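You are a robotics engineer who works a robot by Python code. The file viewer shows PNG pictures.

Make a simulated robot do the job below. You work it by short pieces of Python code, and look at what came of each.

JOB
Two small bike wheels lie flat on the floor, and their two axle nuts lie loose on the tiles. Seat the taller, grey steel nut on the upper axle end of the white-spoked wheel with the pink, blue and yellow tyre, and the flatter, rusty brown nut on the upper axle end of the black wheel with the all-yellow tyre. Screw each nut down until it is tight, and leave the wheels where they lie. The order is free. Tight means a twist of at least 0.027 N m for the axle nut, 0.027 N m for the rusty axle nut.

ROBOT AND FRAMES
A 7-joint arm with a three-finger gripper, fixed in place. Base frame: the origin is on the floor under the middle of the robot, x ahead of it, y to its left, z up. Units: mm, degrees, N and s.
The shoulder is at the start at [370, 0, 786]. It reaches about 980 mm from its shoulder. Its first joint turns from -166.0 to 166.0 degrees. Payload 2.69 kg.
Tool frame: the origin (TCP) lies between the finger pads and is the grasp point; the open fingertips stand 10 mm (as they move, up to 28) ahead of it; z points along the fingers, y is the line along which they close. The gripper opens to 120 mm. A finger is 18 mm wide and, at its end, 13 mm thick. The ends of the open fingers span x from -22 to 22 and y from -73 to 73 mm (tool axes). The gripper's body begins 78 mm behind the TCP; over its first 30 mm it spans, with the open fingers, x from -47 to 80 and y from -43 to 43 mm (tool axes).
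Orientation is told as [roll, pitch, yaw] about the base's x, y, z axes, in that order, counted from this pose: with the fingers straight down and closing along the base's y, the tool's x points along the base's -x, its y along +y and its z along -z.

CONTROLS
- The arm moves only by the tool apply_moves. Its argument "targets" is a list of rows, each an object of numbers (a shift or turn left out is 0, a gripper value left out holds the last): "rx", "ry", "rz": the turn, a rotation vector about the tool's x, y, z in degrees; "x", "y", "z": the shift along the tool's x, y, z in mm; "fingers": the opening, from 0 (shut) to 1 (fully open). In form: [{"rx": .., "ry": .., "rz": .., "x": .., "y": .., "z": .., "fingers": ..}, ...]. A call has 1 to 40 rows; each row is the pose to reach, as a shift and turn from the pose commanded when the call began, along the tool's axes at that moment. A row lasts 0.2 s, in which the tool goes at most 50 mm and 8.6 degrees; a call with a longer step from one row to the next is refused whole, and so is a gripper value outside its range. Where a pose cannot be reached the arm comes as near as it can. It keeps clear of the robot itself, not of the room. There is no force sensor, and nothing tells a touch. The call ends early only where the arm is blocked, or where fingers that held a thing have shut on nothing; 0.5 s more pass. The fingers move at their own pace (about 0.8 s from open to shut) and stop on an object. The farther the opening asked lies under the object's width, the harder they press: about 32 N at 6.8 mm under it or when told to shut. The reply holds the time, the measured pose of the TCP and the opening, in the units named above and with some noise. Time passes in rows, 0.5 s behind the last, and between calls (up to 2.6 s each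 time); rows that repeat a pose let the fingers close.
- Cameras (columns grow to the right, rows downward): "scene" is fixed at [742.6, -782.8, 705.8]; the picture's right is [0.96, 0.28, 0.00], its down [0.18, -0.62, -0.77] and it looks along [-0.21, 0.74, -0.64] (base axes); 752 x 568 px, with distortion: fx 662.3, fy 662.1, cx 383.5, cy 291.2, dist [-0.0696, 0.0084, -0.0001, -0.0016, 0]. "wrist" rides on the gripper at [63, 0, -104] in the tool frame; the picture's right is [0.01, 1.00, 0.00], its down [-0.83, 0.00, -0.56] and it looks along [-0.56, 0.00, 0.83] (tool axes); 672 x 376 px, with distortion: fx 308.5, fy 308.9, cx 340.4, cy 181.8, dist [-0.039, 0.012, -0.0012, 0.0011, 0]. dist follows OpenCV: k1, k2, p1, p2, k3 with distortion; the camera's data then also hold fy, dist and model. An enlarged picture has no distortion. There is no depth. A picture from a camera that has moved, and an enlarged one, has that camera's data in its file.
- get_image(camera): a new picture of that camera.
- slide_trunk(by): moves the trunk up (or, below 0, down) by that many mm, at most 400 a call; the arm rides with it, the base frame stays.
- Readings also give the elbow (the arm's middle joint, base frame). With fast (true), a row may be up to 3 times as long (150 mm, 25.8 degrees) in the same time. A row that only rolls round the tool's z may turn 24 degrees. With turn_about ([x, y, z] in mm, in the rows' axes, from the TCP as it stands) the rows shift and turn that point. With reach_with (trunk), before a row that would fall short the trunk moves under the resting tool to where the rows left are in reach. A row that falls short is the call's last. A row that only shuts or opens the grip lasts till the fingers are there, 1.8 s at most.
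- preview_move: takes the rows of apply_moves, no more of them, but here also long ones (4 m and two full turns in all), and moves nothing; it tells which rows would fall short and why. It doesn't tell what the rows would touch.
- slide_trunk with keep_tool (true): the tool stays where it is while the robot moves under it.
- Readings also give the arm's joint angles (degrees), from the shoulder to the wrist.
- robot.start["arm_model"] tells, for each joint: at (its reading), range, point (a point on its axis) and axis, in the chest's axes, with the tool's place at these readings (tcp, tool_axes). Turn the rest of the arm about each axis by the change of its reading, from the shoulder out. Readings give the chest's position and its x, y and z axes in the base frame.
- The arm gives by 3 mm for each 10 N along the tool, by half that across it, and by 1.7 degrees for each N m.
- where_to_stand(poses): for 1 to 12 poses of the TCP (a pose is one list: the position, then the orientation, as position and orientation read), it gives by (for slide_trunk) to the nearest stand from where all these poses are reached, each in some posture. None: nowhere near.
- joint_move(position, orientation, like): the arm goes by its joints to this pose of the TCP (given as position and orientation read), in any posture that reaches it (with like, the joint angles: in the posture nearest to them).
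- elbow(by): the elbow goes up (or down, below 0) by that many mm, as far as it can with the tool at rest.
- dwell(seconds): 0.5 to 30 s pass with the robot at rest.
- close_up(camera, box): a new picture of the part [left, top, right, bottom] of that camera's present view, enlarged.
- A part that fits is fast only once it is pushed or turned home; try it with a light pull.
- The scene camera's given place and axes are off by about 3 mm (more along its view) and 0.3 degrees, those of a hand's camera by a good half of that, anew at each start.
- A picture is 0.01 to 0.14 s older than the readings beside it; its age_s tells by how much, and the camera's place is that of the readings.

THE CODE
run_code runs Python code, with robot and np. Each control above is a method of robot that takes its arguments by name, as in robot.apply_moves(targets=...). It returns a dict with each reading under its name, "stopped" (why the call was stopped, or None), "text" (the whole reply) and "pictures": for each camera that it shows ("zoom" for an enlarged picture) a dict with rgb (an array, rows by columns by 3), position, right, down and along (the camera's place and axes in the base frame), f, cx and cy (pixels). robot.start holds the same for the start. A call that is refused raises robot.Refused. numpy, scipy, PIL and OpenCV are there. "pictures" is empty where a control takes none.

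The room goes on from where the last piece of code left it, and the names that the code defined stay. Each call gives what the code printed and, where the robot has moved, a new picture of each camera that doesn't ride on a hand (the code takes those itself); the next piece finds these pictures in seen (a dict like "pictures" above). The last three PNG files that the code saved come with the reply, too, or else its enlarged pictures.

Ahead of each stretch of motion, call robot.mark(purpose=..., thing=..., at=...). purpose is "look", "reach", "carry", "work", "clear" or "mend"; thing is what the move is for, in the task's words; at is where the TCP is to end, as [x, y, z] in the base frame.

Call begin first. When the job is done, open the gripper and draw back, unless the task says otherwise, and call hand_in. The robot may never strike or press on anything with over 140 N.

Request:
begin()

```text
The code runs in /workdir/runs/start0.
time_s: 0.0
position: [581.9, -76.1, 356.0]
orientation: [0.0, 0.0, 0.0]
width: 119.7
joint angles: [17.7, 66.1, -1.7, 145.6, -2.9, -31.7, -15.9]
elbow: [726.4, -109.9, 911.4]
trunk travel left (down, up): [-83.0, 503.0]
chest position: [369.4, -0.5, 784.5]
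chest axes: [[1.0, 0.0004, -0.0013], [-0.0004, 1.0, 0.0001], [0.0013, -0.0001, 1.0]]
at 0 s; pictures: scene
```

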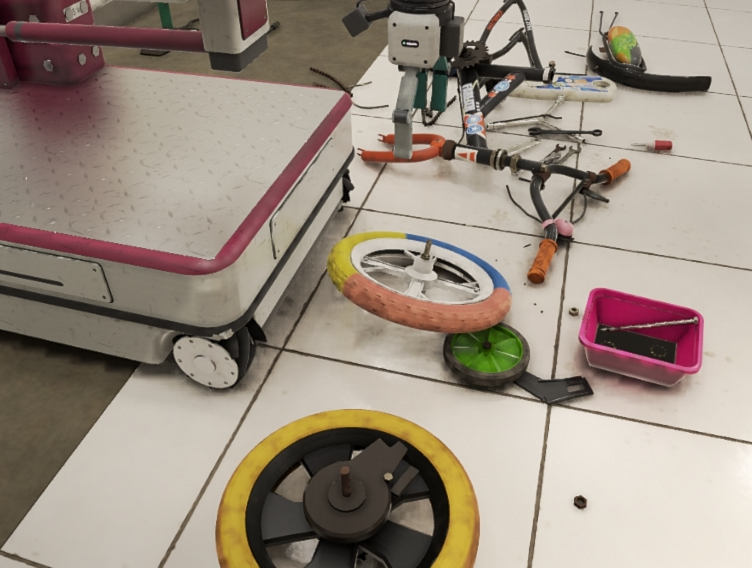

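```python
from PIL import Image
import cv2, json
print({k:v for k,v in robot.start.items() if k not in('pictures','text')})
S=robot.start['pictures']['scene']
print({k:v for k,v in S.items() if k!='rgb'})
def save(p,n):
    Image.fromarray(p['rgb'] if isinstance(p,dict) else p).save(n)
r=robot.get_image(camera='wrist'); W0=r['pictures']['wrist']; save(W0,'w0.png')
print({k:v for k,v in W0.items() if k!='rgb'})
z1=robot.close_up(camera='scene',box=[534,282,614,342])['pictures']['zoom']; save(z1,'z1.png')
z2=robot.close_up(camera='scene',box=[540,472,620,532])['pictures']['zoom']; save(z2,'z2.png')
print({k:v for k,v in z1.items() if k!='rgb'}, z1['rgb'].shape)
```

```text
{'stopped': None, 'time_s': 0.0, 'position': [581.9, -76.1, 356.0], 'orientation': [0.0, 0.0, 0.0], 'width': 119.7, 'joint angles': [17.7, 66.1, -1.7, 145.6, -2.9, -31.7, -15.9], 'elbow': [726.4, -109.9, 911.4], 'trunk travel left (down, up)': [-83.0, 503.0], 'chest position': [369.4, -0.5, 784.5], 'chest axes': [[1.0, 0.0004, -0.0013], [-0.0004, 1.0, 0.0001], [0.0013, -0.0001, 1.0]], 'arm_model': {'at': [17.73, 66.13, -1.67, 145.55, -2.92, -31.71, -15.94], 'range': [[-164.0, 164.0], [-84.0, 118.0], [-147.0, 147.0], [2.0, 147.0], [-164.0, 164.0], [-115.0, 115.0], [-172.0, 172.0]], 'point': [[-0.8, 0.1, -156.1], [-1.1, 0.1, 1.8], [101.4, -32.7, 49.5], [354.9, -115.0, 125.7], [329.7, -109.8, 10.8], [210.5, -75.7, -190.6], [210.6, -75.7, -260.6]], 'axis': [[0.0013, -0.0001, -1.0], [0.3045, 0.9525, 0.0003], [0.8705, -0.2785, 0.4058], [0.3157, 0.9485, -0.0263], [-0.5043, 0.1442, -0.8514], [0.2744, 0.9616, 0.0004], [0.0013, 0.0, -1.0]], 'slides': [False, False, False, False, False, False, False], 'tcp': [210.8, -75.7, -426.0], 'tool_axes': [[-1.0, -0.0002, -0.0013], [-0.0002, 1.0, 0.0], [0.0013, 0.0, -1.0]]}}
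{'position': array([ 742.6, -782.8,  705.8]), 'right': array([0.9609, 0.2767, 0.    ]), 'down': array([ 0.178 , -0.6182, -0.7656]), 'along': array([-0.2119,  0.7357, -0.6433]), 'f': 662.3, 'cx': 383.5, 'cy': 291.2, 'fy': 662.1, 'dist': array([-0.0696,  0.0084, -0.0001, -0.0016,  0.    ]), 'model': 'radial', 'age_s': 0.039}
{'position': array([519.5, -76.2, 459.9]), 'right': array([-0.006 ,  1.    ,  0.0016]), 'down': array([0.8323, 0.0041, 0.5543]), 'along': array([ 0.5543,  0.0046, -0.8323]), 'f': 308.5, 'cx': 340.4, 'cy': 181.8, 'fy': 308.9, 'dist': array([-0.039 ,  0.012 , -0.0012,  0.0011,  0.    ]), 'model': 'radial', 'age_s': 0.026}
{'position': array([ 742.6, -782.8,  705.8]), 'right': array([0.9609, 0.2767, 0.    ]), 'down': array([ 0.178 , -0.6182, -0.7656]), 'along': array([-0.2119,  0.7357, -0.6433]), 'f': 6090.7, 'cx': -1390.8, 'cy': 90.4, 'age_s': 0.039} (567, 752, 3)
at 0 s; pictures: w0.png, z1.png, z2.png
```

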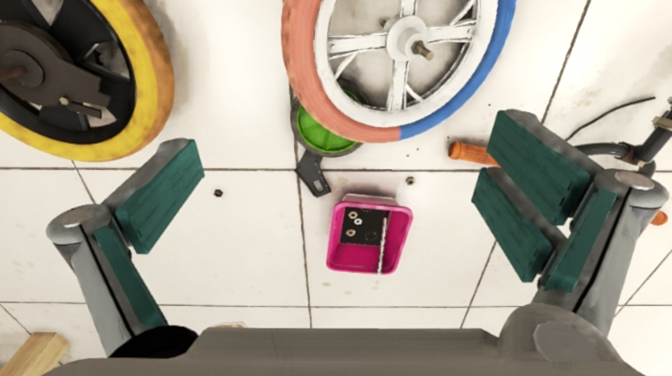

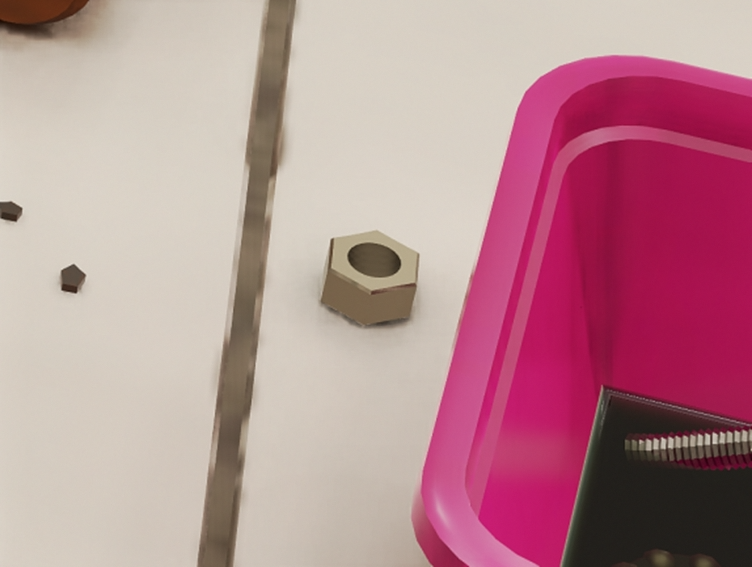

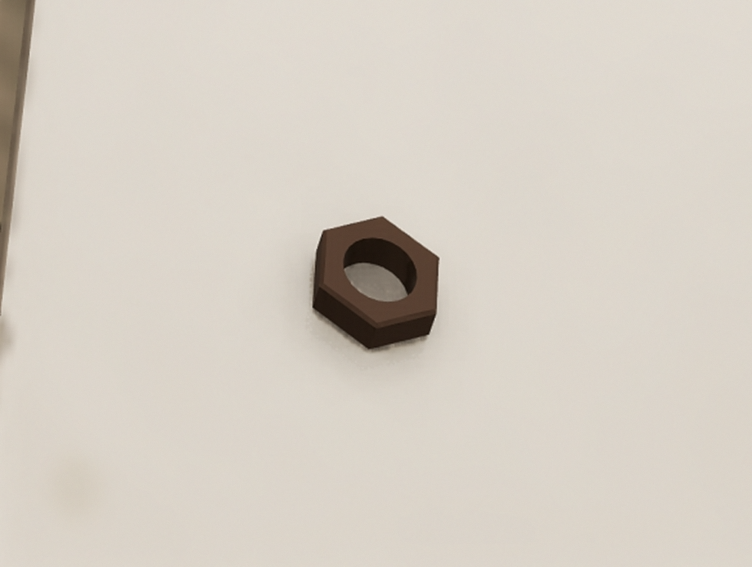

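```python
def zoom(cam,box,n=None):
    z=robot.close_up(camera=cam,box=box)['pictures']['zoom']
    if n: save(z,n)
    return z
z3=zoom('scene',[384,228,464,288],'z3.png')
z4=zoom('scene',[306,456,386,516],'z4.png')
z5=zoom('scene',[320,0,500,180],'z5.png')
```

```text
at 0 s; pictures: z3.png, z4.png, z5.png
```

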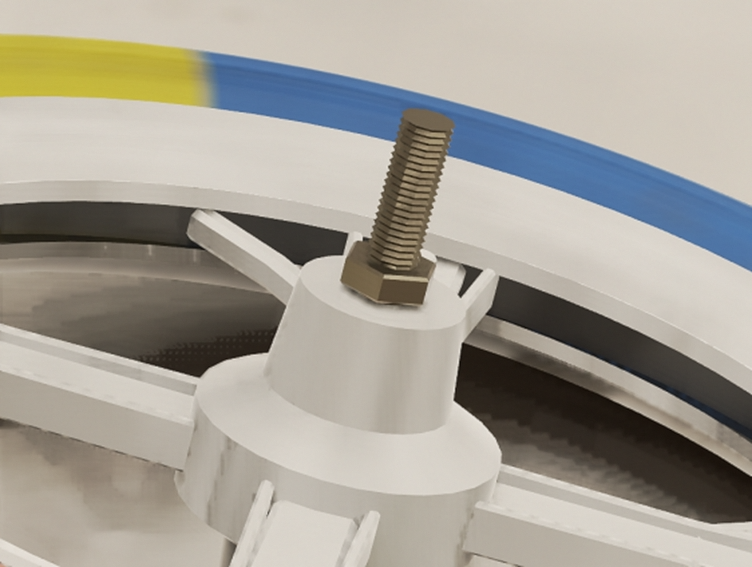

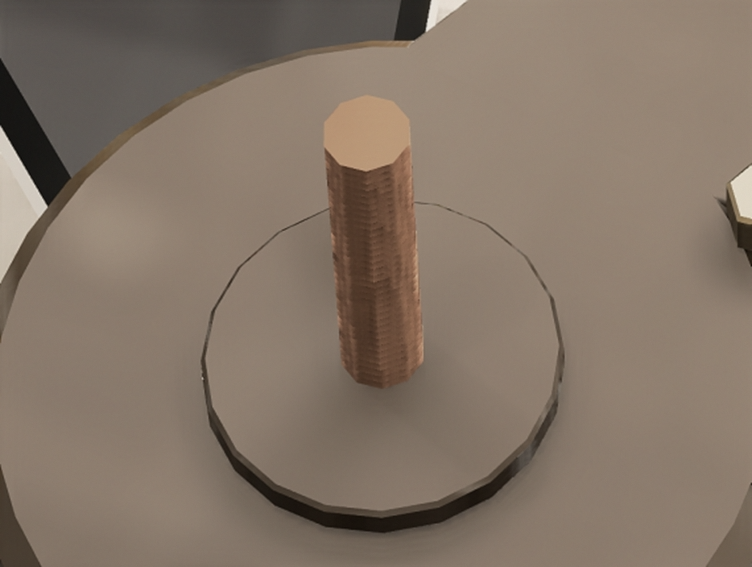

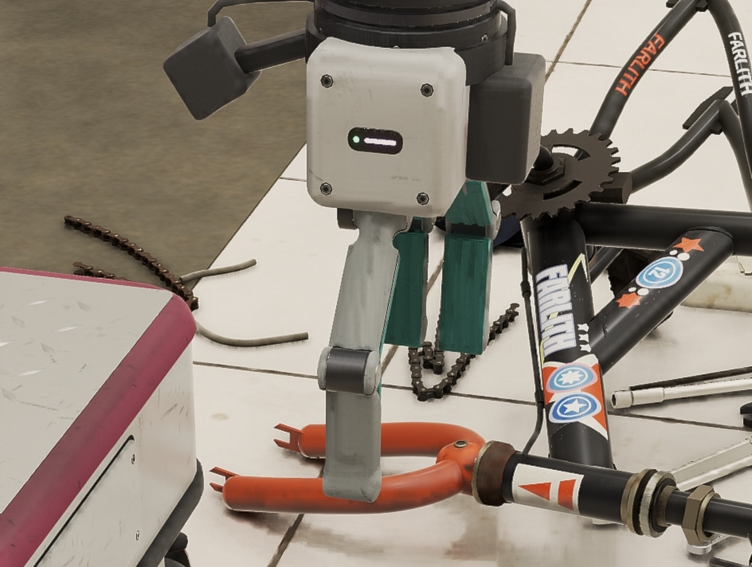

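```python
w3=zoom('wrist',[370,15,460,75],'w3.png')
w4=zoom('wrist',[0,40,90,100],'w4.png')
w1=zoom('wrist',[330,150,440,250],'w1.png')
print({k:v for k,v in w3.items() if k!='rgb'}, w3['rgb'].shape)
```

```text
{'position': array([519.5, -76.2, 459.9]), 'right': array([-0.006 ,  1.    ,  0.0016]), 'down': array([0.8323, 0.0041, 0.5543]), 'along': array([ 0.5543,  0.0046, -0.8323]), 'f': 1891.0, 'cx': -125.9, 'cy': 1033.7, 'age_s': 0.026} (378, 672, 3)
at 0 s; pictures: w3.png, w4.png, w1.png
```

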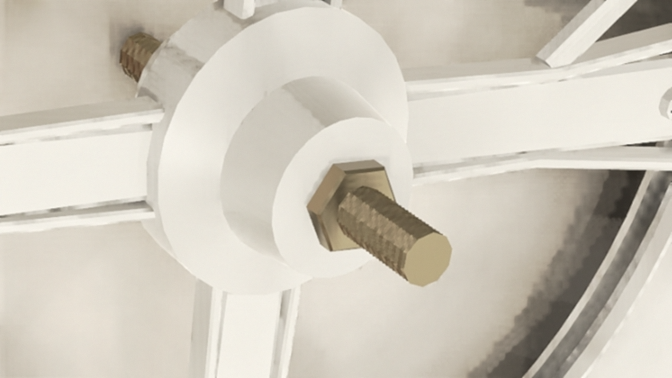

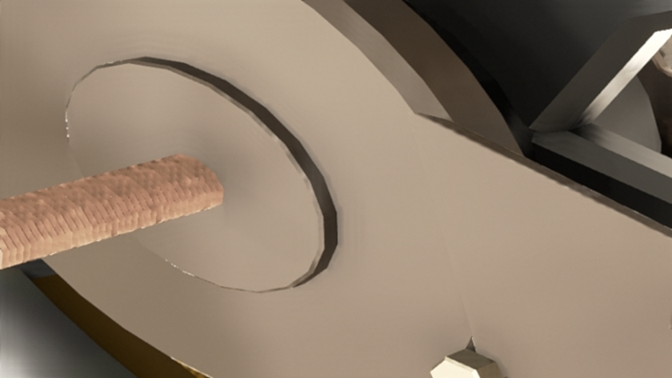

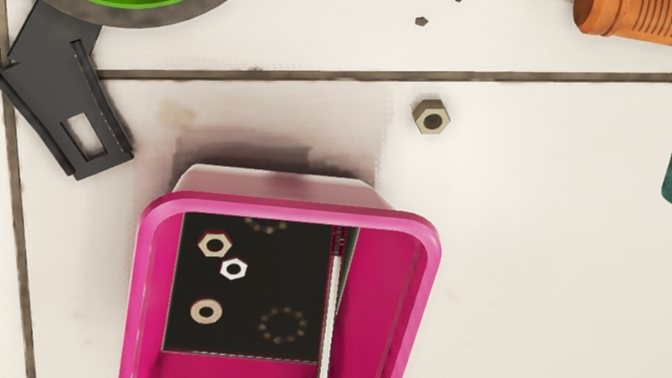

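```python
from scipy.spatial.transform import Rotation as Rot
from scipy.optimize import least_squares
np.set_printoptions(precision=3,suppress=True)
def ray(p,u,v):
    fy=p.get('fy',p['f'])
    if 'dist' in p and p['dist'] is not None:
        K=np.array([[p['f'],0,p['cx']],[0,fy,p['cy']],[0,0,1]])
        x,y=cv2.undistortPoints(np.array([[[u,v]]],float),K,np.array(p['dist'],float))[0,0]
    else: x,y=(u-p['cx'])/p['f'],(v-p['cy'])/fy
    d=np.array(p['along'])+x*np.array(p['right'])+y*np.array(p['down'])
    return np.array(p['position'],float),d/np.linalg.norm(d)
def proj(p,X):
    X=np.atleast_2d(X)-np.array(p['position'])
    z=X@np.array(p['along']); x=X@np.array(p['right'])/z; y=X@np.array(p['down'])/z
    if 'dist' in p and p['dist'] is not None:
        k1,k2,p1,p2,k3=p['dist']; r2=x*x+y*y; f=1+k1*r2+k2*r2*r2+k3*r2**3
        x,y=x*f+2*p1*x*y+p2*(r2+2*x*x), y*f+p1*(r2+2*y*y)+2*p2*x*y
    return np.stack([p['f']*x+p['cx'],p.get('fy',p['f'])*y+p['cy']],1)
def tri(*rs):
    A=np.zeros((3,3));b=np.zeros(3)
    for o,d in rs:
        M=np.eye(3)-np.outer(d,d);A+=M;b+=M@o
    X=np.linalg.solve(A,b)
    return X,[round(float(np.linalg.norm(np.cross(X-o,d))),2) for o,d in rs]
def onz(p,u,v,z):
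    o,d=ray(p,u,v); return o+d*(z-o[2])/d[2]
tipA,e=tri(ray(z3,428,120),ray(w3,428,259));print('tipA',tipA,e)
baseA,e=tri(ray(z3,393,261),ray(w3,358,210));print('baseA',baseA,e)
a=tipA-baseA;print(np.linalg.norm(a),a/np.linalg.norm(a))
baseB,e=tri(ray(z4,381,354),ray(w4,194,182));print('baseB',baseB,e)
nA,e=tri(ray(z1,374.5,260),ray(w1,433,121));print('nutA',nA,e)
w2=zoom('wrist',[178,170,258,215],'w2.png')
wf=zoom('wrist',[440,90,672,320],'wf.png')
zw=zoom('scene',[310,210,610,420],'zw.png')
```

```text
tipA [585.604  17.256 123.413] [1.2, 1.2]
baseA [582.384  10.218  99.474] [1.06, 1.06]
25.158390391697914 [0.128 0.28  0.952]
baseB [ 601.254 -426.857  115.591] [0.34, 0.34]
nutA [817.127  49.236  13.397] [0.03, 0.03]
at 0 s; pictures: w2.png, wf.png, zw.png
```

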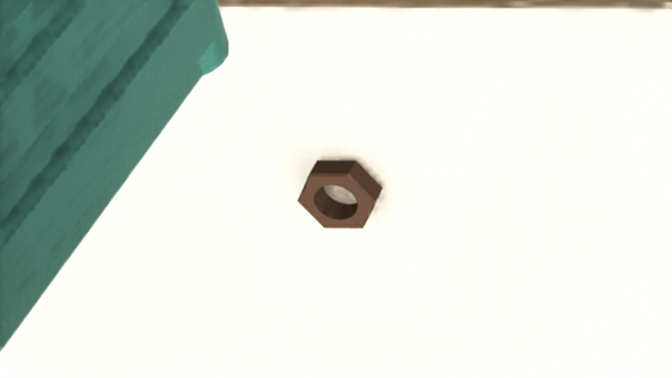

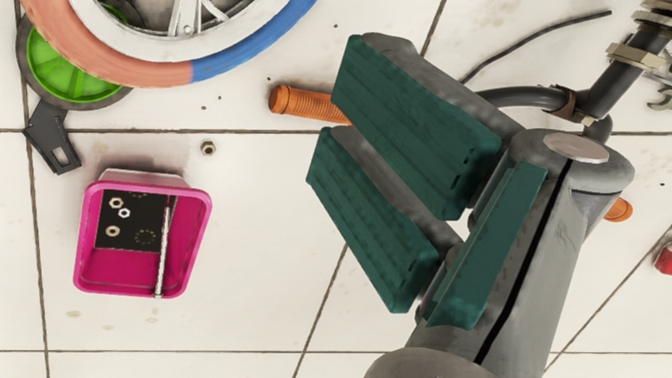

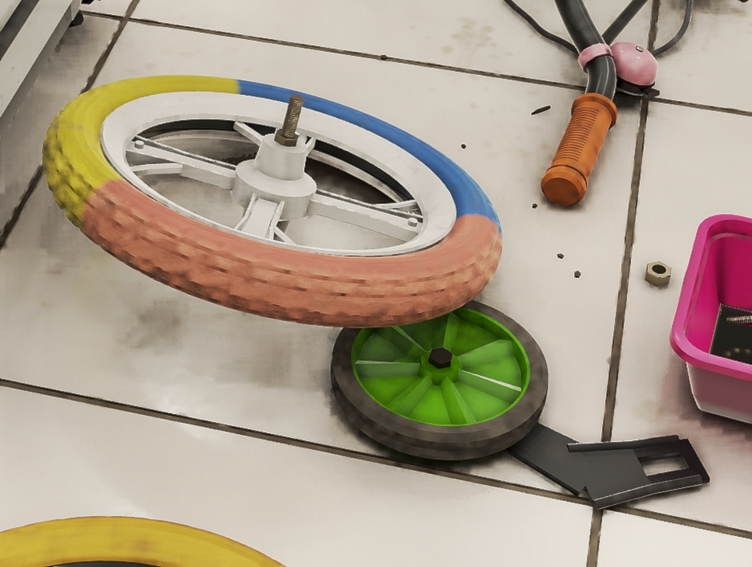

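```python
nB,e=tri(ray(z2,380,269.5),ray(w2,336,201));print('nutB',nB,e)
def hexfit(p,top,bot,z0):
    # top/bot vertices pixel lists; bottom on plane z0
    B=np.array([onz(p,u,v,z0) for u,v in bot]); 
    def res(q):
        cx,cy,R,th,h=q; out=[]
        an=th+np.arange(6)*np.pi/3
        for pts,z in((top,z0+h),(bot,z0)):
            V=proj(p,np.stack([cx+R*np.cos(an),cy+R*np.sin(an),np.full(6,z)],1))
            for t in pts:
                d=V-np.array(t); out+=list(d[np.argmin((d**2).sum(1))])
        return out
    c=np.mean([onz(p,u,v,z0+7) for u,v in top],0)
    best=min((least_squares(res,[c[0],c[1],8,t,7]) for t in(0,.3,.6,.9)),key=lambda s:s.cost)
    q=best.x; return dict(c=q[:2],R=q[2],AF=q[2]*3**.5,vertex_deg=np.degrees(q[3])%60,h=q[4],cost=best.cost)
for z0 in (0,2,4):
  print(z0,hexfit(z1,[(375,230.5),(419,253),(417,284),(372,292),(328,270),(332,239)],[(322,303),(365,325),(410,317)],z0))
  print(z0,hexfit(z2,[(383,216.5),(439,258),(437,313),(377,326),(316,284),(324,231)],[(312,308),(370,348),(429,334)],z0))
  print(z0,hexfit(w2,[(311,174),(350,173),(376,200),(362,228),(324,227),(298,200)],[(317,161),(356,161),(382,187)],z0))
zA=zoom('scene',[320,210,520,350],'zA.png')
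wA=zoom('wrist',[270,0,530,150],'wA.png')
zB=zoom('scene',[205,400,490,568],'zB.png')
```

```text
nutB [ 848.635 -296.375    8.774] [0.54, 0.54]
0 {'c': array([817.826,  56.015]), 'R': np.float64(8.49828110549073), 'AF': np.float64(14.719454651712548), 'vertex_deg': np.float64(31.690327393494577), 'h': np.float64(7.451634099431128), 'cost': np.float64(4.4053815622651875)}
0 {'c': array([ 849.696, -293.655]), 'R': np.float64(8.638985304537627), 'AF': np.float64(14.96316147330006), 'vertex_deg': np.float64(30.190282033353224), 'h': np.float64(5.008271226206178), 'cost': np.float64(13.764060929277196)}
0 {'c': array([ 850.755, -298.202]), 'R': np.float64(8.510443376905519), 'AF': np.float64(14.740520323738407), 'vertex_deg': np.float64(29.61393601353291), 'h': np.float64(4.775837144120188), 'cost': np.float64(3.3556109339297664)}
2 {'c': array([817.613,  53.638]), 'R': np.float64(8.474199839838313), 'AF': np.float64(14.677744676092), 'vertex_deg': np.float64(31.690327202543276), 'h': np.float64(7.430518593687043), 'cost': np.float64(4.405381562265642)}
2 {'c': array([ 849.392, -295.041]), 'R': np.float64(8.6145052930643), 'AF': np.float64(14.920760849658388), 'vertex_deg': np.float64(30.190282274152384), 'h': np.float64(4.994079333325536), 'cost': np.float64(13.764060929278008)}
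2 {'c': array([ 849.314, -297.236]), 'R': np.float64(8.473433327944702), 'AF': np.float64(14.67641703854766), 'vertex_deg': np.float64(29.613935458548788), 'h': np.float64(4.755068366633432), 'cost': np.float64(3.3556109339297295)}
4 {'c': array([817.4  ,  51.261]), 'R': np.float64(8.45011854312088), 'AF': np.float64(14.636034646665264), 'vertex_deg': np.float64(31.690327379725243), 'h': np.float64(7.409403158407878), 'cost': np.float64(4.405381562265214)}
4 {'c': array([ 849.089, -296.427]), 'R': np.float64(8.590025459346425), 'AF': np.float64(14.87836053389819), 'vertex_deg': np.float64(30.190282708513045), 'h': np.float64(4.979887473084629), 'cost': np.float64(13.76406092927972)}
4 {'c': array([ 847.874, -296.271]), 'R': np.float64(8.436423398653751), 'AF': np.float64(14.612313960631202), 'vertex_deg': np.float64(29.61393587599311), 'h': np.float64(4.734299063575301), 'cost': np.float64(3.355610933929253)}
at 0 s; pictures: zA.png, wA.png, zB.png
```

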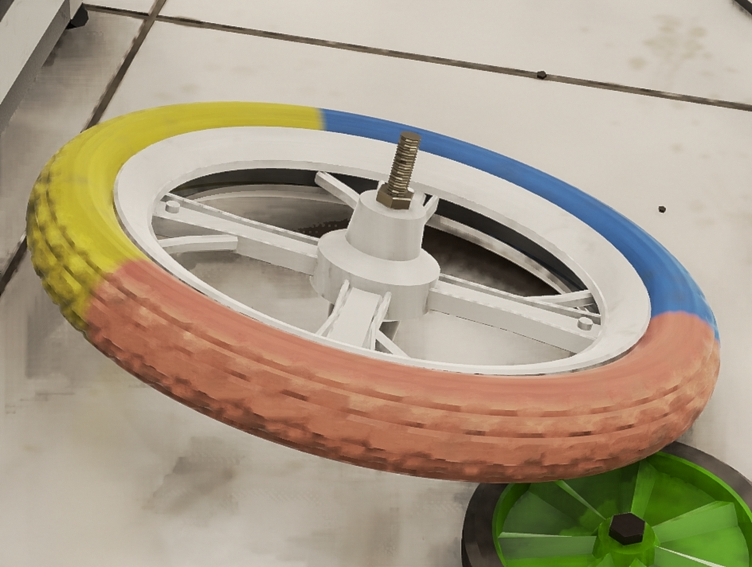

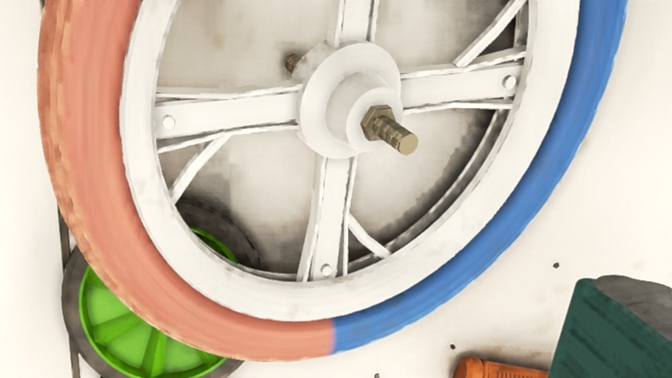

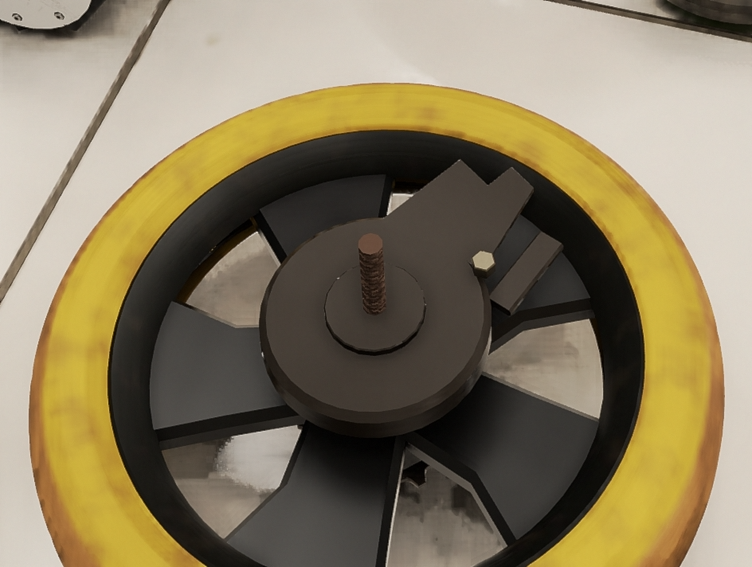

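```python
wB=zoom('wrist',[0,0,200,170],'wB.png')
from scipy.ndimage import map_coordinates, gaussian_filter
def basis(n):
    n=np.array(n,float);n/=np.linalg.norm(n); u=np.cross([0,1,0],n);u/=np.linalg.norm(u); return u,np.cross(n,u),n
def circ(c,n,r,N=120):
    u,v,n=basis(n); t=np.linspace(0,2*np.pi,N,endpoint=False)
    return np.array(c)+r*(np.outer(np.cos(t),u)+np.outer(np.sin(t),v))
def draw(p,curves,name,col=(255,0,0),closed=True):
    im=np.ascontiguousarray(p['rgb'].copy())
    for C in curves:
        P=proj(p,C); cv2.polylines(im,[np.round(P*16).astype(np.int32)],closed,col,1,cv2.LINE_AA,4)
    save(im,name)
def fitcirc(obs,c0,n0,r0):
    def res(q):
        c=q[:3];n=np.array([q[3],q[4],1.]);n/=np.linalg.norm(n);out=[]
        for p,pts in obs:
            for u,v in pts:
                o,d=ray(p,u,v);X=o+d*((c-o)@n)/(d@n);out.append(np.linalg.norm(X-c)-q[5])
        return out
    s=least_squares(res,[*c0,n0[0]/n0[2],n0[1]/n0[2],r0],loss='soft_l1',f_scale=.3);q=s.x
    n=np.array([q[3],q[4],1.]);n/=np.linalg.norm(n)
    return q[:3],n,q[5],np.std(s.fun)
def satedge(p,c,n,r,w=6):
    im=p['rgb'].astype(float); sat=gaussian_filter(im.max(2)-im.min(2),.8); H,Wd=sat.shape
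    A=proj(p,circ(c,n,r-w));B=proj(p,circ(c,n,r+w));pts=[]
    for a_,b_ in zip(A,B):
        if min(a_[0],b_[0],a_[1],b_[1])<2 or max(a_[0],b_[0])>Wd-3 or max(a_[1],b_[1])>H-3: continue
        t=np.linspace(0,1,80);L=a_+np.outer(t,b_-a_);s=map_coordinates(sat,[L[:,1],L[:,0]],order=1)
        g=np.gradient(gaussian_filter(s,2));i=np.argmax(g)
        if s[-10:].mean()-s[:10].mean()>30 and 4<i<75: pts.append(L[i])
    return pts
cA,aA,rA,sd=fitcirc([(zA,[(113,190),(150,143),(240,126),(325,131),(480,170),(600,238),(651,310),(600,366),(500,376),(350,355),(220,310),(140,255)]),(wA,[(141,5),(119,110),(150,235),(230,305),(330,319),(450,255),(540,140),(578,10)])],[570,-5,70],a,95)
for w in(6,4):
    cA,aA,rA,sd=fitcirc([(p,satedge(p,cA,aA,rA,w)) for p in(zA,wA)],cA,aA,rA);print(cA,aA,rA,sd)
zf=zoom('scene',[380,50,470,170],'zf.png')
wf2=zoom('wrist',[90,120,250,260],'wf2.png')
```

```text
[578.6     3.845  78.42 ] [0.134 0.288 0.948] 113.29155073299286 0.7485053884707358
[578.647   3.827  78.426] [0.134 0.288 0.948] 113.30329007229908 0.7658250429030327
at 0 s; pictures: wB.png, zf.png, wf2.png
```

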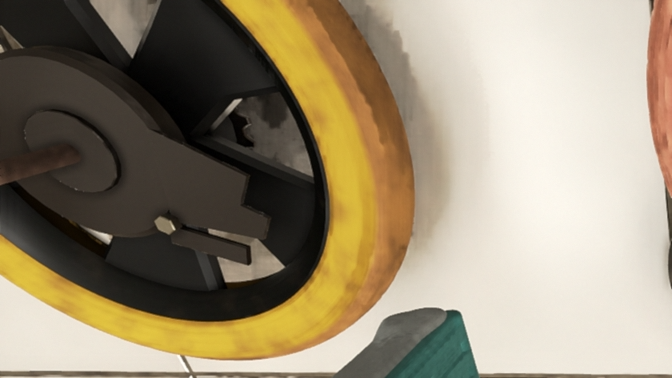

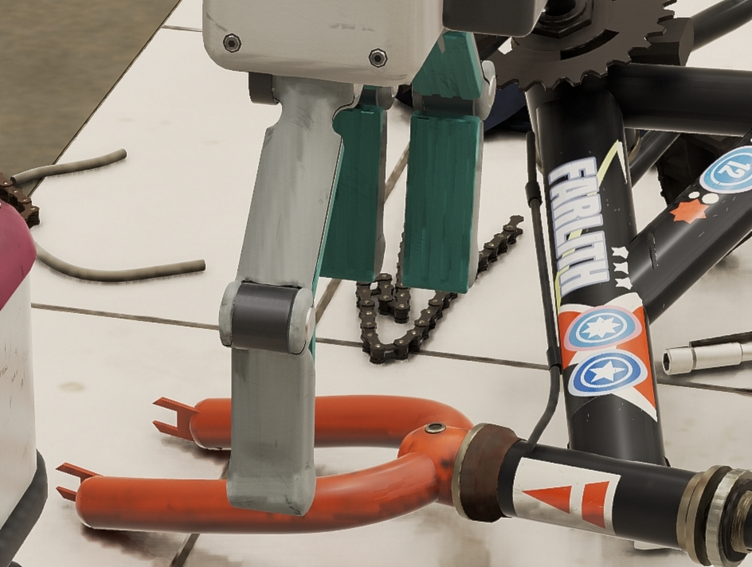

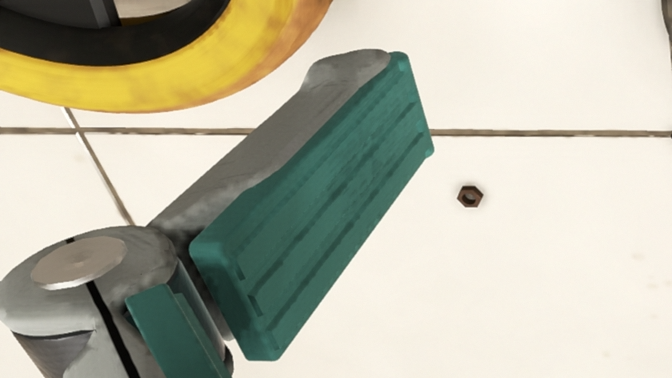

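```python
cB,aB,rB,sd=fitcirc([(zB,[(108,380),(150,260),(250,165),(390,129),(520,170),(610,270),(643,380),(615,500),(150,520)]),(wB,[(218,2),(290,85),(328,195),(290,295),(200,321),(100,300),(5,250)])],[600,-420,80],[0,-.3,1],110)
print(cB,aB,rB,sd)
for w in(6,4):
    cB,aB,rB,sd=fitcirc([(p,satedge(p,cB,aB,rB,w)) for p in(zB,wB)],cB,aB,rB);print(cB,aB,rB,sd)
tipB,e=tri(ray(z4,367,133),(baseB,aB));print('tipB',tipB,e,np.linalg.norm(tipB-baseB))
print('dia B',87/z4['f']*((tipB-z4['position'])@z4['along']),'dia A',51/z3['f']*((tipA-z3['position'])@z3['along']))
R0=np.diag([-1.,1,-1])
def Rof(o): return Rot.from_euler('xyz',o,degrees=True).as_matrix()@R0
def Oof(R): return Rot.from_matrix(R@R0).as_euler('xyz',degrees=True)
def onplane(p,u,v,c,n):
    o,d=ray(p,u,v);n=np.array(n,float);return o+d*((np.array(c)-o)@n)/(d@n)
P0=np.array(robot.start['position'])
for uv in[(405,52),(435,155),(205,238),(277,360)]: print('single',R0.T@(onplane(wf2,*uv,P0+[0,-60,0],[0,1,0])-P0))
for uv in[(350,35),(331,98),(322,128),(306,180),(478,148),(445,220)]: print('pair',R0.T@(onplane(wf,*uv,P0+[0,60,0],[0,1,0])-P0))
for uv in[(402,285),(468,292),(374,281),(411,116),(478,120)]: print('pair scene',R0.T@(onplane(zf,*uv,P0+[0,60,0],[0,1,0])-P0))
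zt=zoom('scene',[550,270,720,400],'zt.png'); wt=zoom('wrist',[290,160,460,285],'wt.png')
```

```text
[ 601.252 -429.126   90.11 ] [0.019 0.034 0.999] 107.12058355398453 2.088325286414069
[ 601.035 -426.562   88.72 ] [-0.001 -0.003  1.   ] 106.66625364376833 0.09815778771228112
[ 601.009 -426.574   88.702] [-0.001 -0.003  1.   ] 106.67842647452993 0.11438632953171363
tipB [ 601.092 -427.025  156.745] [0.12, 0.12] 41.15458510138506
dia B 9.14772793969105 dia A 8.17843322096756
single [  6.79  -60.     10.952]
single [-12.377 -60.     11.153]
single [  9.754 -60.    -38.665]
single [ -9.501 -60.    -37.355]
pair [21.018 60.     7.23 ]
pair [ 4.416 60.     7.17 ]
pair [-4.434 60.     7.115]
pair [-21.684  60.      7.218]
pair [ 20.263  60.    -39.763]
pair [  6.06   60.    -40.611]
pair scene [-1.895 60.     8.334]
pair scene [-20.021  60.      8.026]
pair scene [ 5.861 60.     8.173]
pair scene [ -2.083  60.    -38.274]
pair scene [-19.765  60.    -39.169]
at 0 s; pictures: zt.png, wt.png
```

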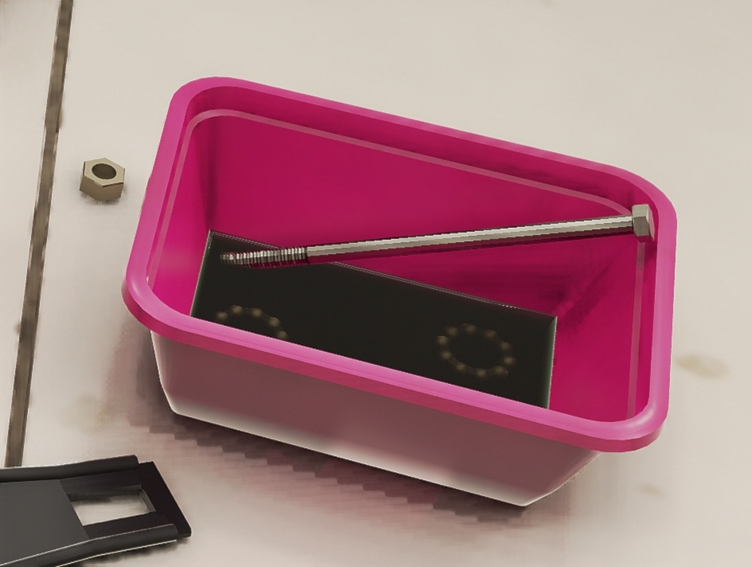

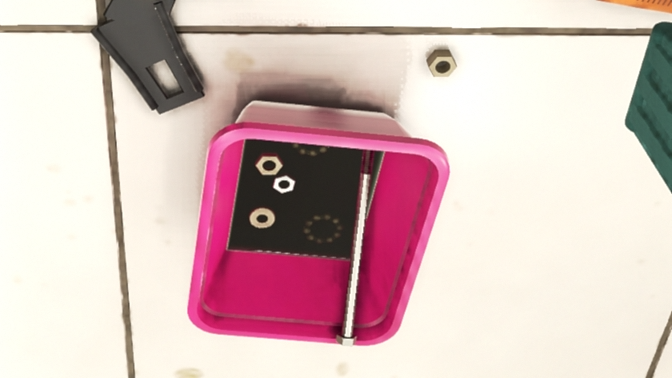

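```python
print(tri(ray(zt,642,221),ray(wt,346,341)))
for z in(60,70,80):
    print(z,[onz(zt,u,v,z)[:2] for u,v in[(187,84),(128,305),(665,190),(655,435)]])
    print(z,[onz(wt,u,v,z)[:2] for u,v in[(445,152),(215,135),(390,338),(194,327)]])
print('handle',tri(ray(zw,563,190),ray(wf,275,100)))
def state():
    r=robot.get_image(camera='wrist'); return r
r=state(); print({k:v for k,v in r.items() if k!='pictures'})
print(robot.where_to_stand(poses=[[817,52,28,0,0,0],[849,-296,28,0,0,0],[601,-427,140,0,0,0],[586,17,125,-16.7,8,0]]))
```

```text
(array([982.611,  -1.053,  74.928]), [0.24, 0.24])
60 [array([837.654,  49.536]), array([823.833, -71.809]), array([997.257,  36.576]), array([984.813, -85.546])]
60 [array([842.987,  44.874]), array([831.671, -82.577]), array([997.2  ,  29.968]), array([987.191, -96.6  ])]
70 [array([836.182,  36.648]), array([822.575, -82.818]), array([993.313,  23.888]), array([981.063, -96.343])]
70 [array([834.898,  41.846]), array([823.865, -82.417]), array([985.254,  27.313]), array([975.496, -96.09 ])]
80 [array([834.71 ,  23.759]), array([821.317, -93.827]), array([989.37,  11.2 ]), array([ 977.312, -107.14 ])]
80 [array([826.808,  38.819]), array([816.059, -82.258]), array([973.309,  24.659]), array([963.8 , -95.58])]
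handle (array([750.752, 105.386,  20.17 ]), [0.85, 0.85])
{'stopped': None, 'text': 'taken', 'taken': ''}
{'stopped': None, 'text': 'by: None', 'by': None, 'pictures': {}}
at 0 s; pictures: scene
```

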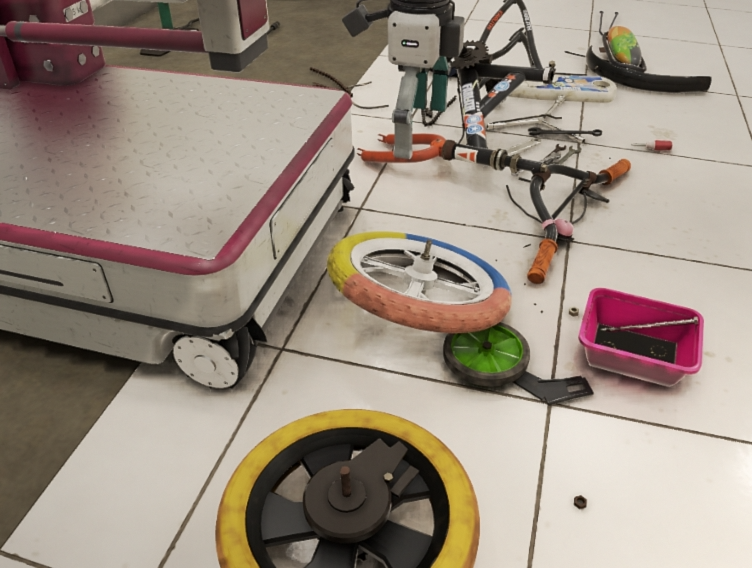

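```python
for ps in [[817,52,28,0,0,0],[849,-296,28,0,0,0],[849,-296,40,0,0,0],[849,-296,60,0,0,0],[601,-427,140,0,0,0],[586,17,125,-16.7,8,0],[590,25,150,-16.7,8,0]]:
    print(ps,robot.where_to_stand(poses=[ps])['by'])
def row_to(P,R,Pc,Rc,f=None):
    d=Rc.T@(np.array(P)-Pc); rv=Rot.from_matrix(Rc.T@R).as_rotvec(degrees=True)
    r=dict(x=float(d[0]),y=float(d[1]),z=float(d[2]),rx=float(rv[0]),ry=float(rv[1]),rz=float(rv[2]))
    if f is not None: r['fingers']=float(f)
    return r
for ps in [[817,52,28,0,0,0],[849,-296,28,0,0,0],[601,-427,140,0,0,0],[586,17,125,-16.7,8,0]]:
    print(ps,robot.preview_move(targets=[row_to(ps[:3],Rof(ps[3:]),P0,R0)])['text'])
```

```text
[817, 52, 28, 0, 0, 0] 0.0
[849, -296, 28, 0, 0, 0] None
[849, -296, 40, 0, 0, 0] None
[849, -296, 60, 0, 0, 0] None
[601, -427, 140, 0, 0, 0] 0.0
[586, 17, 125, -16.7, 8, 0] 0.0
[590, 25, 150, -16.7, 8, 0] 0.0
[817, 52, 28, 0, 0, 0] every row is in reach
[849, -296, 28, 0, 0, 0] would fall short: row 1 (row 1: joint 2 at its end (1 is at the shoulder); short by 34.0 mm and 0.0 degrees; the last pose is in reach with the trunk moved by -50.0 mm; with reach_with the robot looks for a place from which the rows are in reach)
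[601, -427, 140, 0, 0, 0] every row is in reach
[586, 17, 125, -16.7, 8, 0] every row is in reach
at 0 s; pictures: scene
```

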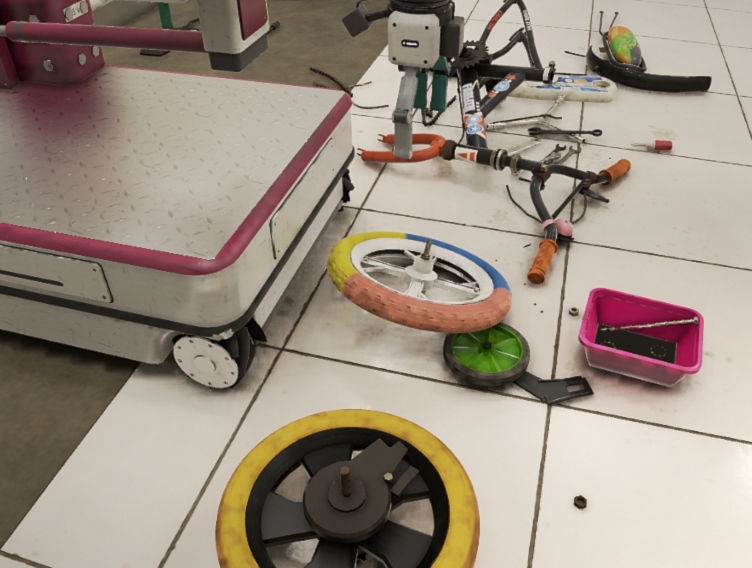

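```python
Pc=P0.copy(); Rc=R0.copy(); Fc=1.0
last=robot.start
def show(r):
    print({k:r[k] for k in('stopped','time_s','position','orientation','width','joint angles','trunk travel left (down, up)') if k in r})
robot.mark(purpose='reach',thing='grey steel axle nut',at=[817,53,30])
last=robot.slide_trunk(by=-78); show(last); print(last['text'])
W1=robot.get_image(camera='wrist')['pictures']['wrist']; save(W1,'w.png')
print({k:v for k,v in W1.items() if k!='rgb'})
def zat(cam,X,half,n=None,ref=None):
    p=ref if ref is not None else (S if cam=='scene' else robot.get_image(camera='wrist')['pictures']['wrist'])
    u,v=proj(p,X)[0]; H,Wd=p['rgb'].shape[:2]; hv=half*H/Wd
    u=min(max(u,half),Wd-half); v=min(max(v,hv),H-hv)
    return zoom(cam,[int(round(u-half)),int(round(v-hv)),int(round(u+half)),int(round(v+hv))],n)
w1_ax=zat('wrist',tipA,50,'a.png'); w1_nA=zat('wrist',nA,50,'b.png'); w1_nB=zat('wrist',nB,50)
```

```text
{'stopped': None, 'time_s': 1.5, 'position': [581.4, -74.7, 278.2], 'orientation': [0.0, 0.0, 0.0], 'width': 119.7, 'joint angles': [15.0, 65.9, -3.7, 145.2, -6.6, -31.2, -10.9], 'trunk travel left (down, up)': [-5.0, 581.0]}
time_s: 1.5
position: [581.4, -74.7, 278.2]
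orientation: [0.0, 0.0, 0.0]
width: 119.7
joint angles: [15.0, 65.9, -3.7, 145.2, -6.6, -31.2, -10.9]
elbow: [729.7, -100.8, 834.6]
trunk travel left (down, up): [-5.0, 581.0]
chest position: [367.8, -0.6, 707.2]
chest axes: [[1.0, 0.0, -0.0013], [0.0, 1.0, 0.0001], [0.0013, -0.0001, 1.0]]
{'position': array([519.6, -75.9, 383.5]), 'right': array([-0.004,  1.   ,  0.001]), 'down': array([0.833, 0.003, 0.553]), 'along': array([ 0.553,  0.003, -0.833]), 'f': 308.5, 'cx': 340.4, 'cy': 181.8, 'fy': 308.9, 'dist': array([-0.039,  0.012, -0.001,  0.001,  0.   ]), 'model': 'radial', 'age_s': 0.038}
at 2 s; pictures: scene, w.png, a.png, b.png
```

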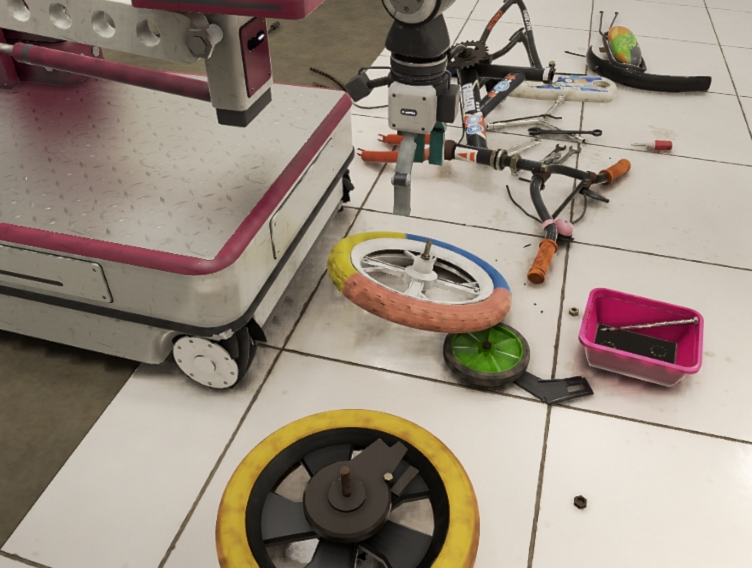

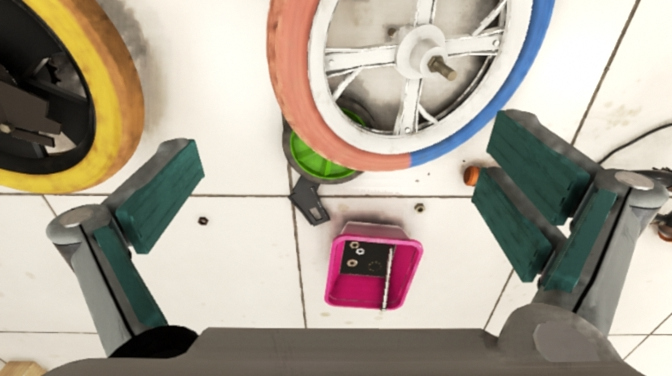

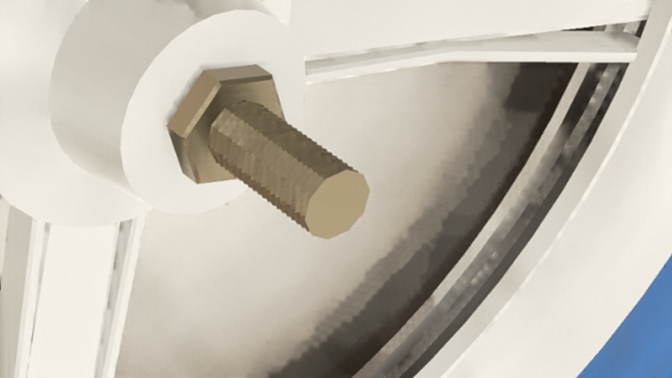

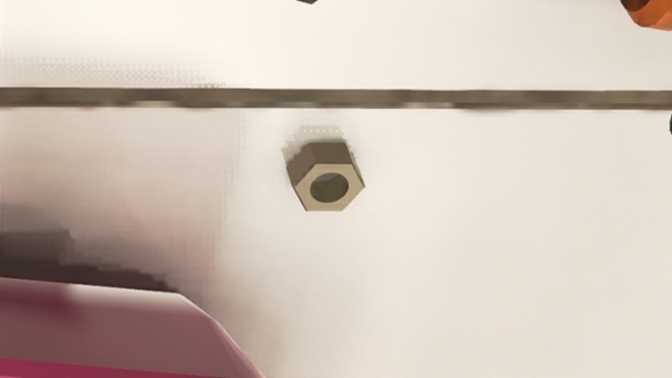

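```python
np.set_printoptions(precision=4,suppress=True)
for i in range(5):
    p=robot.get_image(camera='wrist')['pictures']['wrist']; print(p['position'],p['right'],p['along'])
print(w1_ax['position'],w1_nA['position'])
print(tri(ray(w3,428,259),ray(w1_ax,337.5,204)),tri(ray(z3,428,120),ray(w1_ax,337.5,204)))
print(tri(ray(w1,433,121),ray(w1_nA,329.5,187.5)),onz(w1_nA,329.5,187.5,7.5),onz(w1,433,121,7.5),onz(z1,374.5,260,7.5))
AM=robot.start['arm_model']
def fk(r):
    q=np.array(r['joint angles']);T=np.eye(4)
    for i in range(7):
        ax=np.array(AM['axis'][i]);ax=ax/np.linalg.norm(ax);pt=np.array(AM['point'][i])
        R=Rot.from_rotvec(ax*np.radians(q[i]-AM['at'][i])).as_matrix();M=np.eye(4);M[:3,:3]=R;M[:3,3]=pt-R@pt;T=T@M
    C=np.array(r['chest axes']).T
    return np.array(r['chest position'])+C@(T[:3,:3]@np.array(AM['tcp'])+T[:3,3])
print(fk(robot.start),fk(last))
```

```text
[519.6 -75.9 383.5] [-0.0042  1.      0.0012] [ 0.5535  0.0033 -0.8328]
[519.6 -75.9 383.5] [-0.0042  1.      0.0012] [ 0.5535  0.0033 -0.8328]
[519.6 -75.9 383.5] [-0.0042  1.      0.0012] [ 0.5535  0.0033 -0.8328]
[519.6 -75.9 383.5] [-0.0042  1.      0.0012] [ 0.5535  0.0033 -0.8328]
[519.6 -75.9 383.5] [-0.0042  1.      0.0012] [ 0.5535  0.0033 -0.8328]
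[519.6 -75.9 383.5] [519.6 -75.9 383.5]
(array([586.5781,  17.4162, 124.5877]), [0.1, 0.1]) (array([585.6811,  16.8966, 123.8709]), [1.27, 1.27])
(array([817.8959,  49.2797,  12.332 ]), [0.26, 0.26]) [821.8743  50.669    7.5   ] [821.0222  50.8739   7.5   ] [817.7858  56.3586   7.5   ]
[579.3443 -76.1458 358.4704] [581.3007 -75.8375 281.3275]
at 2 s; pictures: none, as the robot has not moved
```

```python
np.set_printoptions(precision=3,suppress=True)
Pc=np.array([581.9,-75.8,279.0]); Rc=R0.copy(); Fc=1.0
LOG=[]
def Rz(d): return Rot.from_euler('z',d,degrees=True).as_matrix()
def ease(n): 
    t=np.arange(1,n+1)/n; return t*t*(3-2*t)
def run(poses,**kw):
    global Pc,Rc,Fc,last
    rows=[row_to(P,R,Pc,Rc,f) for P,R,f in poses]
    last=robot.apply_moves(targets=rows,**kw)
    Pc=np.array(poses[-1][0],float);Rc=poses[-1][1].copy()
    for _,_,f in poses:
        if f is not None: Fc=f
    LOG.append((Pc.copy(),Rc.copy(),{k:v for k,v in last.items() if k!='pictures'}))
    if last['stopped']: print('STOPPED',last['text'])
    return last
def path(P,R,f=None,n=None,via=None,P_from=None,R_from=None):
    Pa=Pc if P_from is None else np.array(P_from,float); Ra=Rc if R_from is None else R_from
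    P=np.array(P,float); rv=Rot.from_matrix(Ra.T@R).as_rotvec()
    ctrl=[Pa]+[np.array(v,float) for v in (via or [])]+[P]
    L=sum(np.linalg.norm(b-a) for a,b in zip(ctrl,ctrl[1:]))
    if n is None: n=int(max(2,np.ceil(1.5*L/40),np.ceil(1.5*np.degrees(np.linalg.norm(rv))/8.3)))
    out=[]
    for s in ease(n):
        c=ctrl
        while len(c)>1: c=[a+(b-a)*s for a,b in zip(c,c[1:])]
        out.append((c[0],Ra@Rot.from_rotvec(rv*s).as_matrix(),f))
    return out
def prev(poses): return robot.preview_move(targets=[row_to(P,R,Pc,Rc,f) for P,R,f in poses])['text']
def wrist(n=None):
    p=robot.get_image(camera='wrist')['pictures']['wrist']
    if n: save(p,n)
    return p
ps=path([817.5,50.5,135],Rof([0,0,121.7]),28/120,via=[[790,35,260]])
t=prev(ps);print(len(ps),t)
if 'every row' in t:
    show(run(ps)); print(last['pictures'].keys())
    W2=wrist('w.png'); print(W2['position'],Rc.T@(W2['position']-Pc))
    w2_nA=zat('wrist',[817.5,50,12],60,'a.png')
    s2=zat('scene',[817.5,50,90],110,'b.png')
```

```text
22 every row is in reach
{'stopped': None, 'time_s': 7.1, 'position': [818.1, 51.4, 136.0], 'orientation': [-0.1, 0.2, 121.5], 'width': 28.6, 'joint angles': [-2.8, 83.0, 4.3, 93.8, -55.4, 5.2, -63.0], 'trunk travel left (down, up)': [-5.0, 581.0]}
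dict_keys([])
[851.5  -2.2 239.5] [  62.704   -1.235 -104.5  ]
at 7 s; pictures: scene, w.png, a.png, b.png
```

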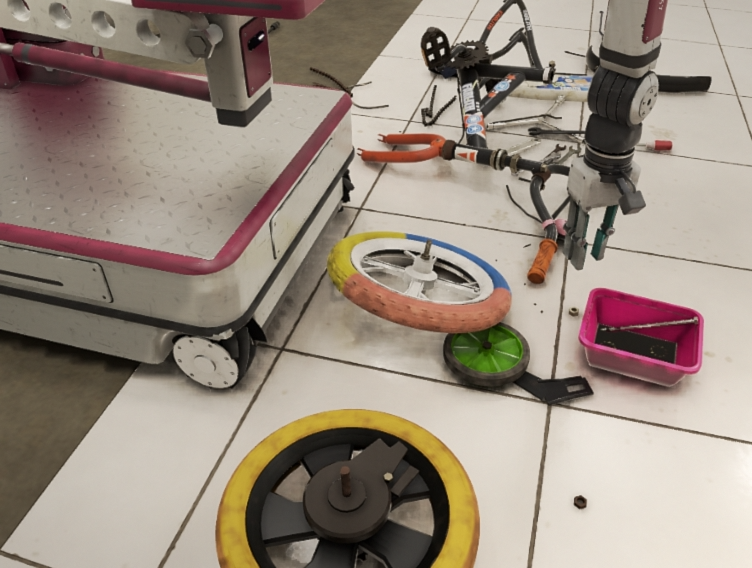

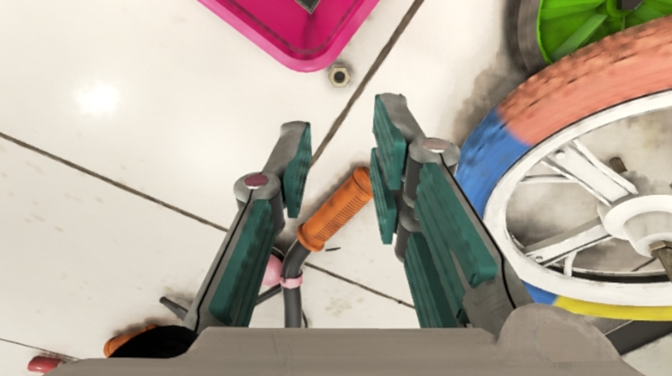

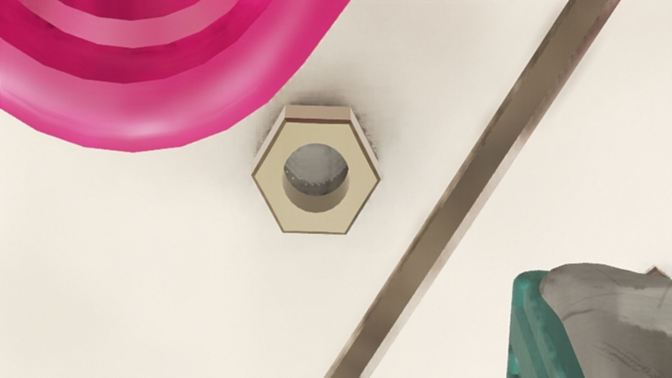

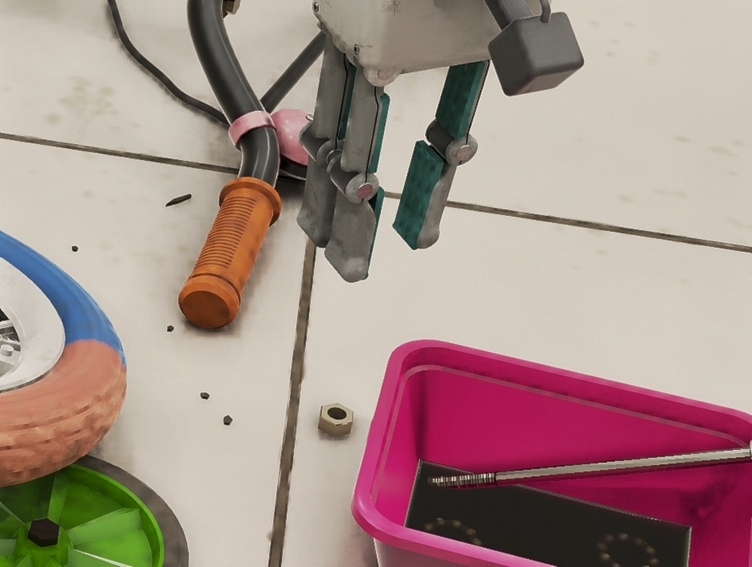

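```python
print(tri(ray(w1,433,121),ray(w1_nA,329.5,187.5),ray(w2_nA,316,177.5)))
print(tri(ray(z1,374.5,260),ray(w2_nA,316,177.5)))
for z0 in(0,4): print(hexfit(w2_nA,[(284.5,119),(351,120),(381,179),(347,235),(282,233),(251,176)],[(285,105),(350,107)],z0))
wg=zoom('wrist',[220,85,480,255],'a.png')
wt2=zoom('wrist',[190,0,400,110],'b.png')
sg=zat('scene',[817.5,50,135],55,'c.png')
```

```text
(array([819.965,  50.319,   9.543]), [0.25, 0.42, 0.35])
(array([818.753,  50.608,  11.698]), [1.52, 1.52])
{'c': array([819.616,  51.245]), 'R': np.float64(8.640155615924082), 'AF': np.float64(14.965188512082076), 'vertex_deg': np.float64(30.213055468795716), 'h': np.float64(7.189907168946667), 'cost': np.float64(0.9629443977692834)}
{'c': array([820.148,  50.353]), 'R': np.float64(8.495852369361131), 'AF': np.float64(14.715247957337906), 'vertex_deg': np.float64(30.213055380488424), 'h': np.float64(7.069825396685822), 'cost': np.float64(0.9629443977690786)}
at 7 s; pictures: a.png, b.png, c.png
```

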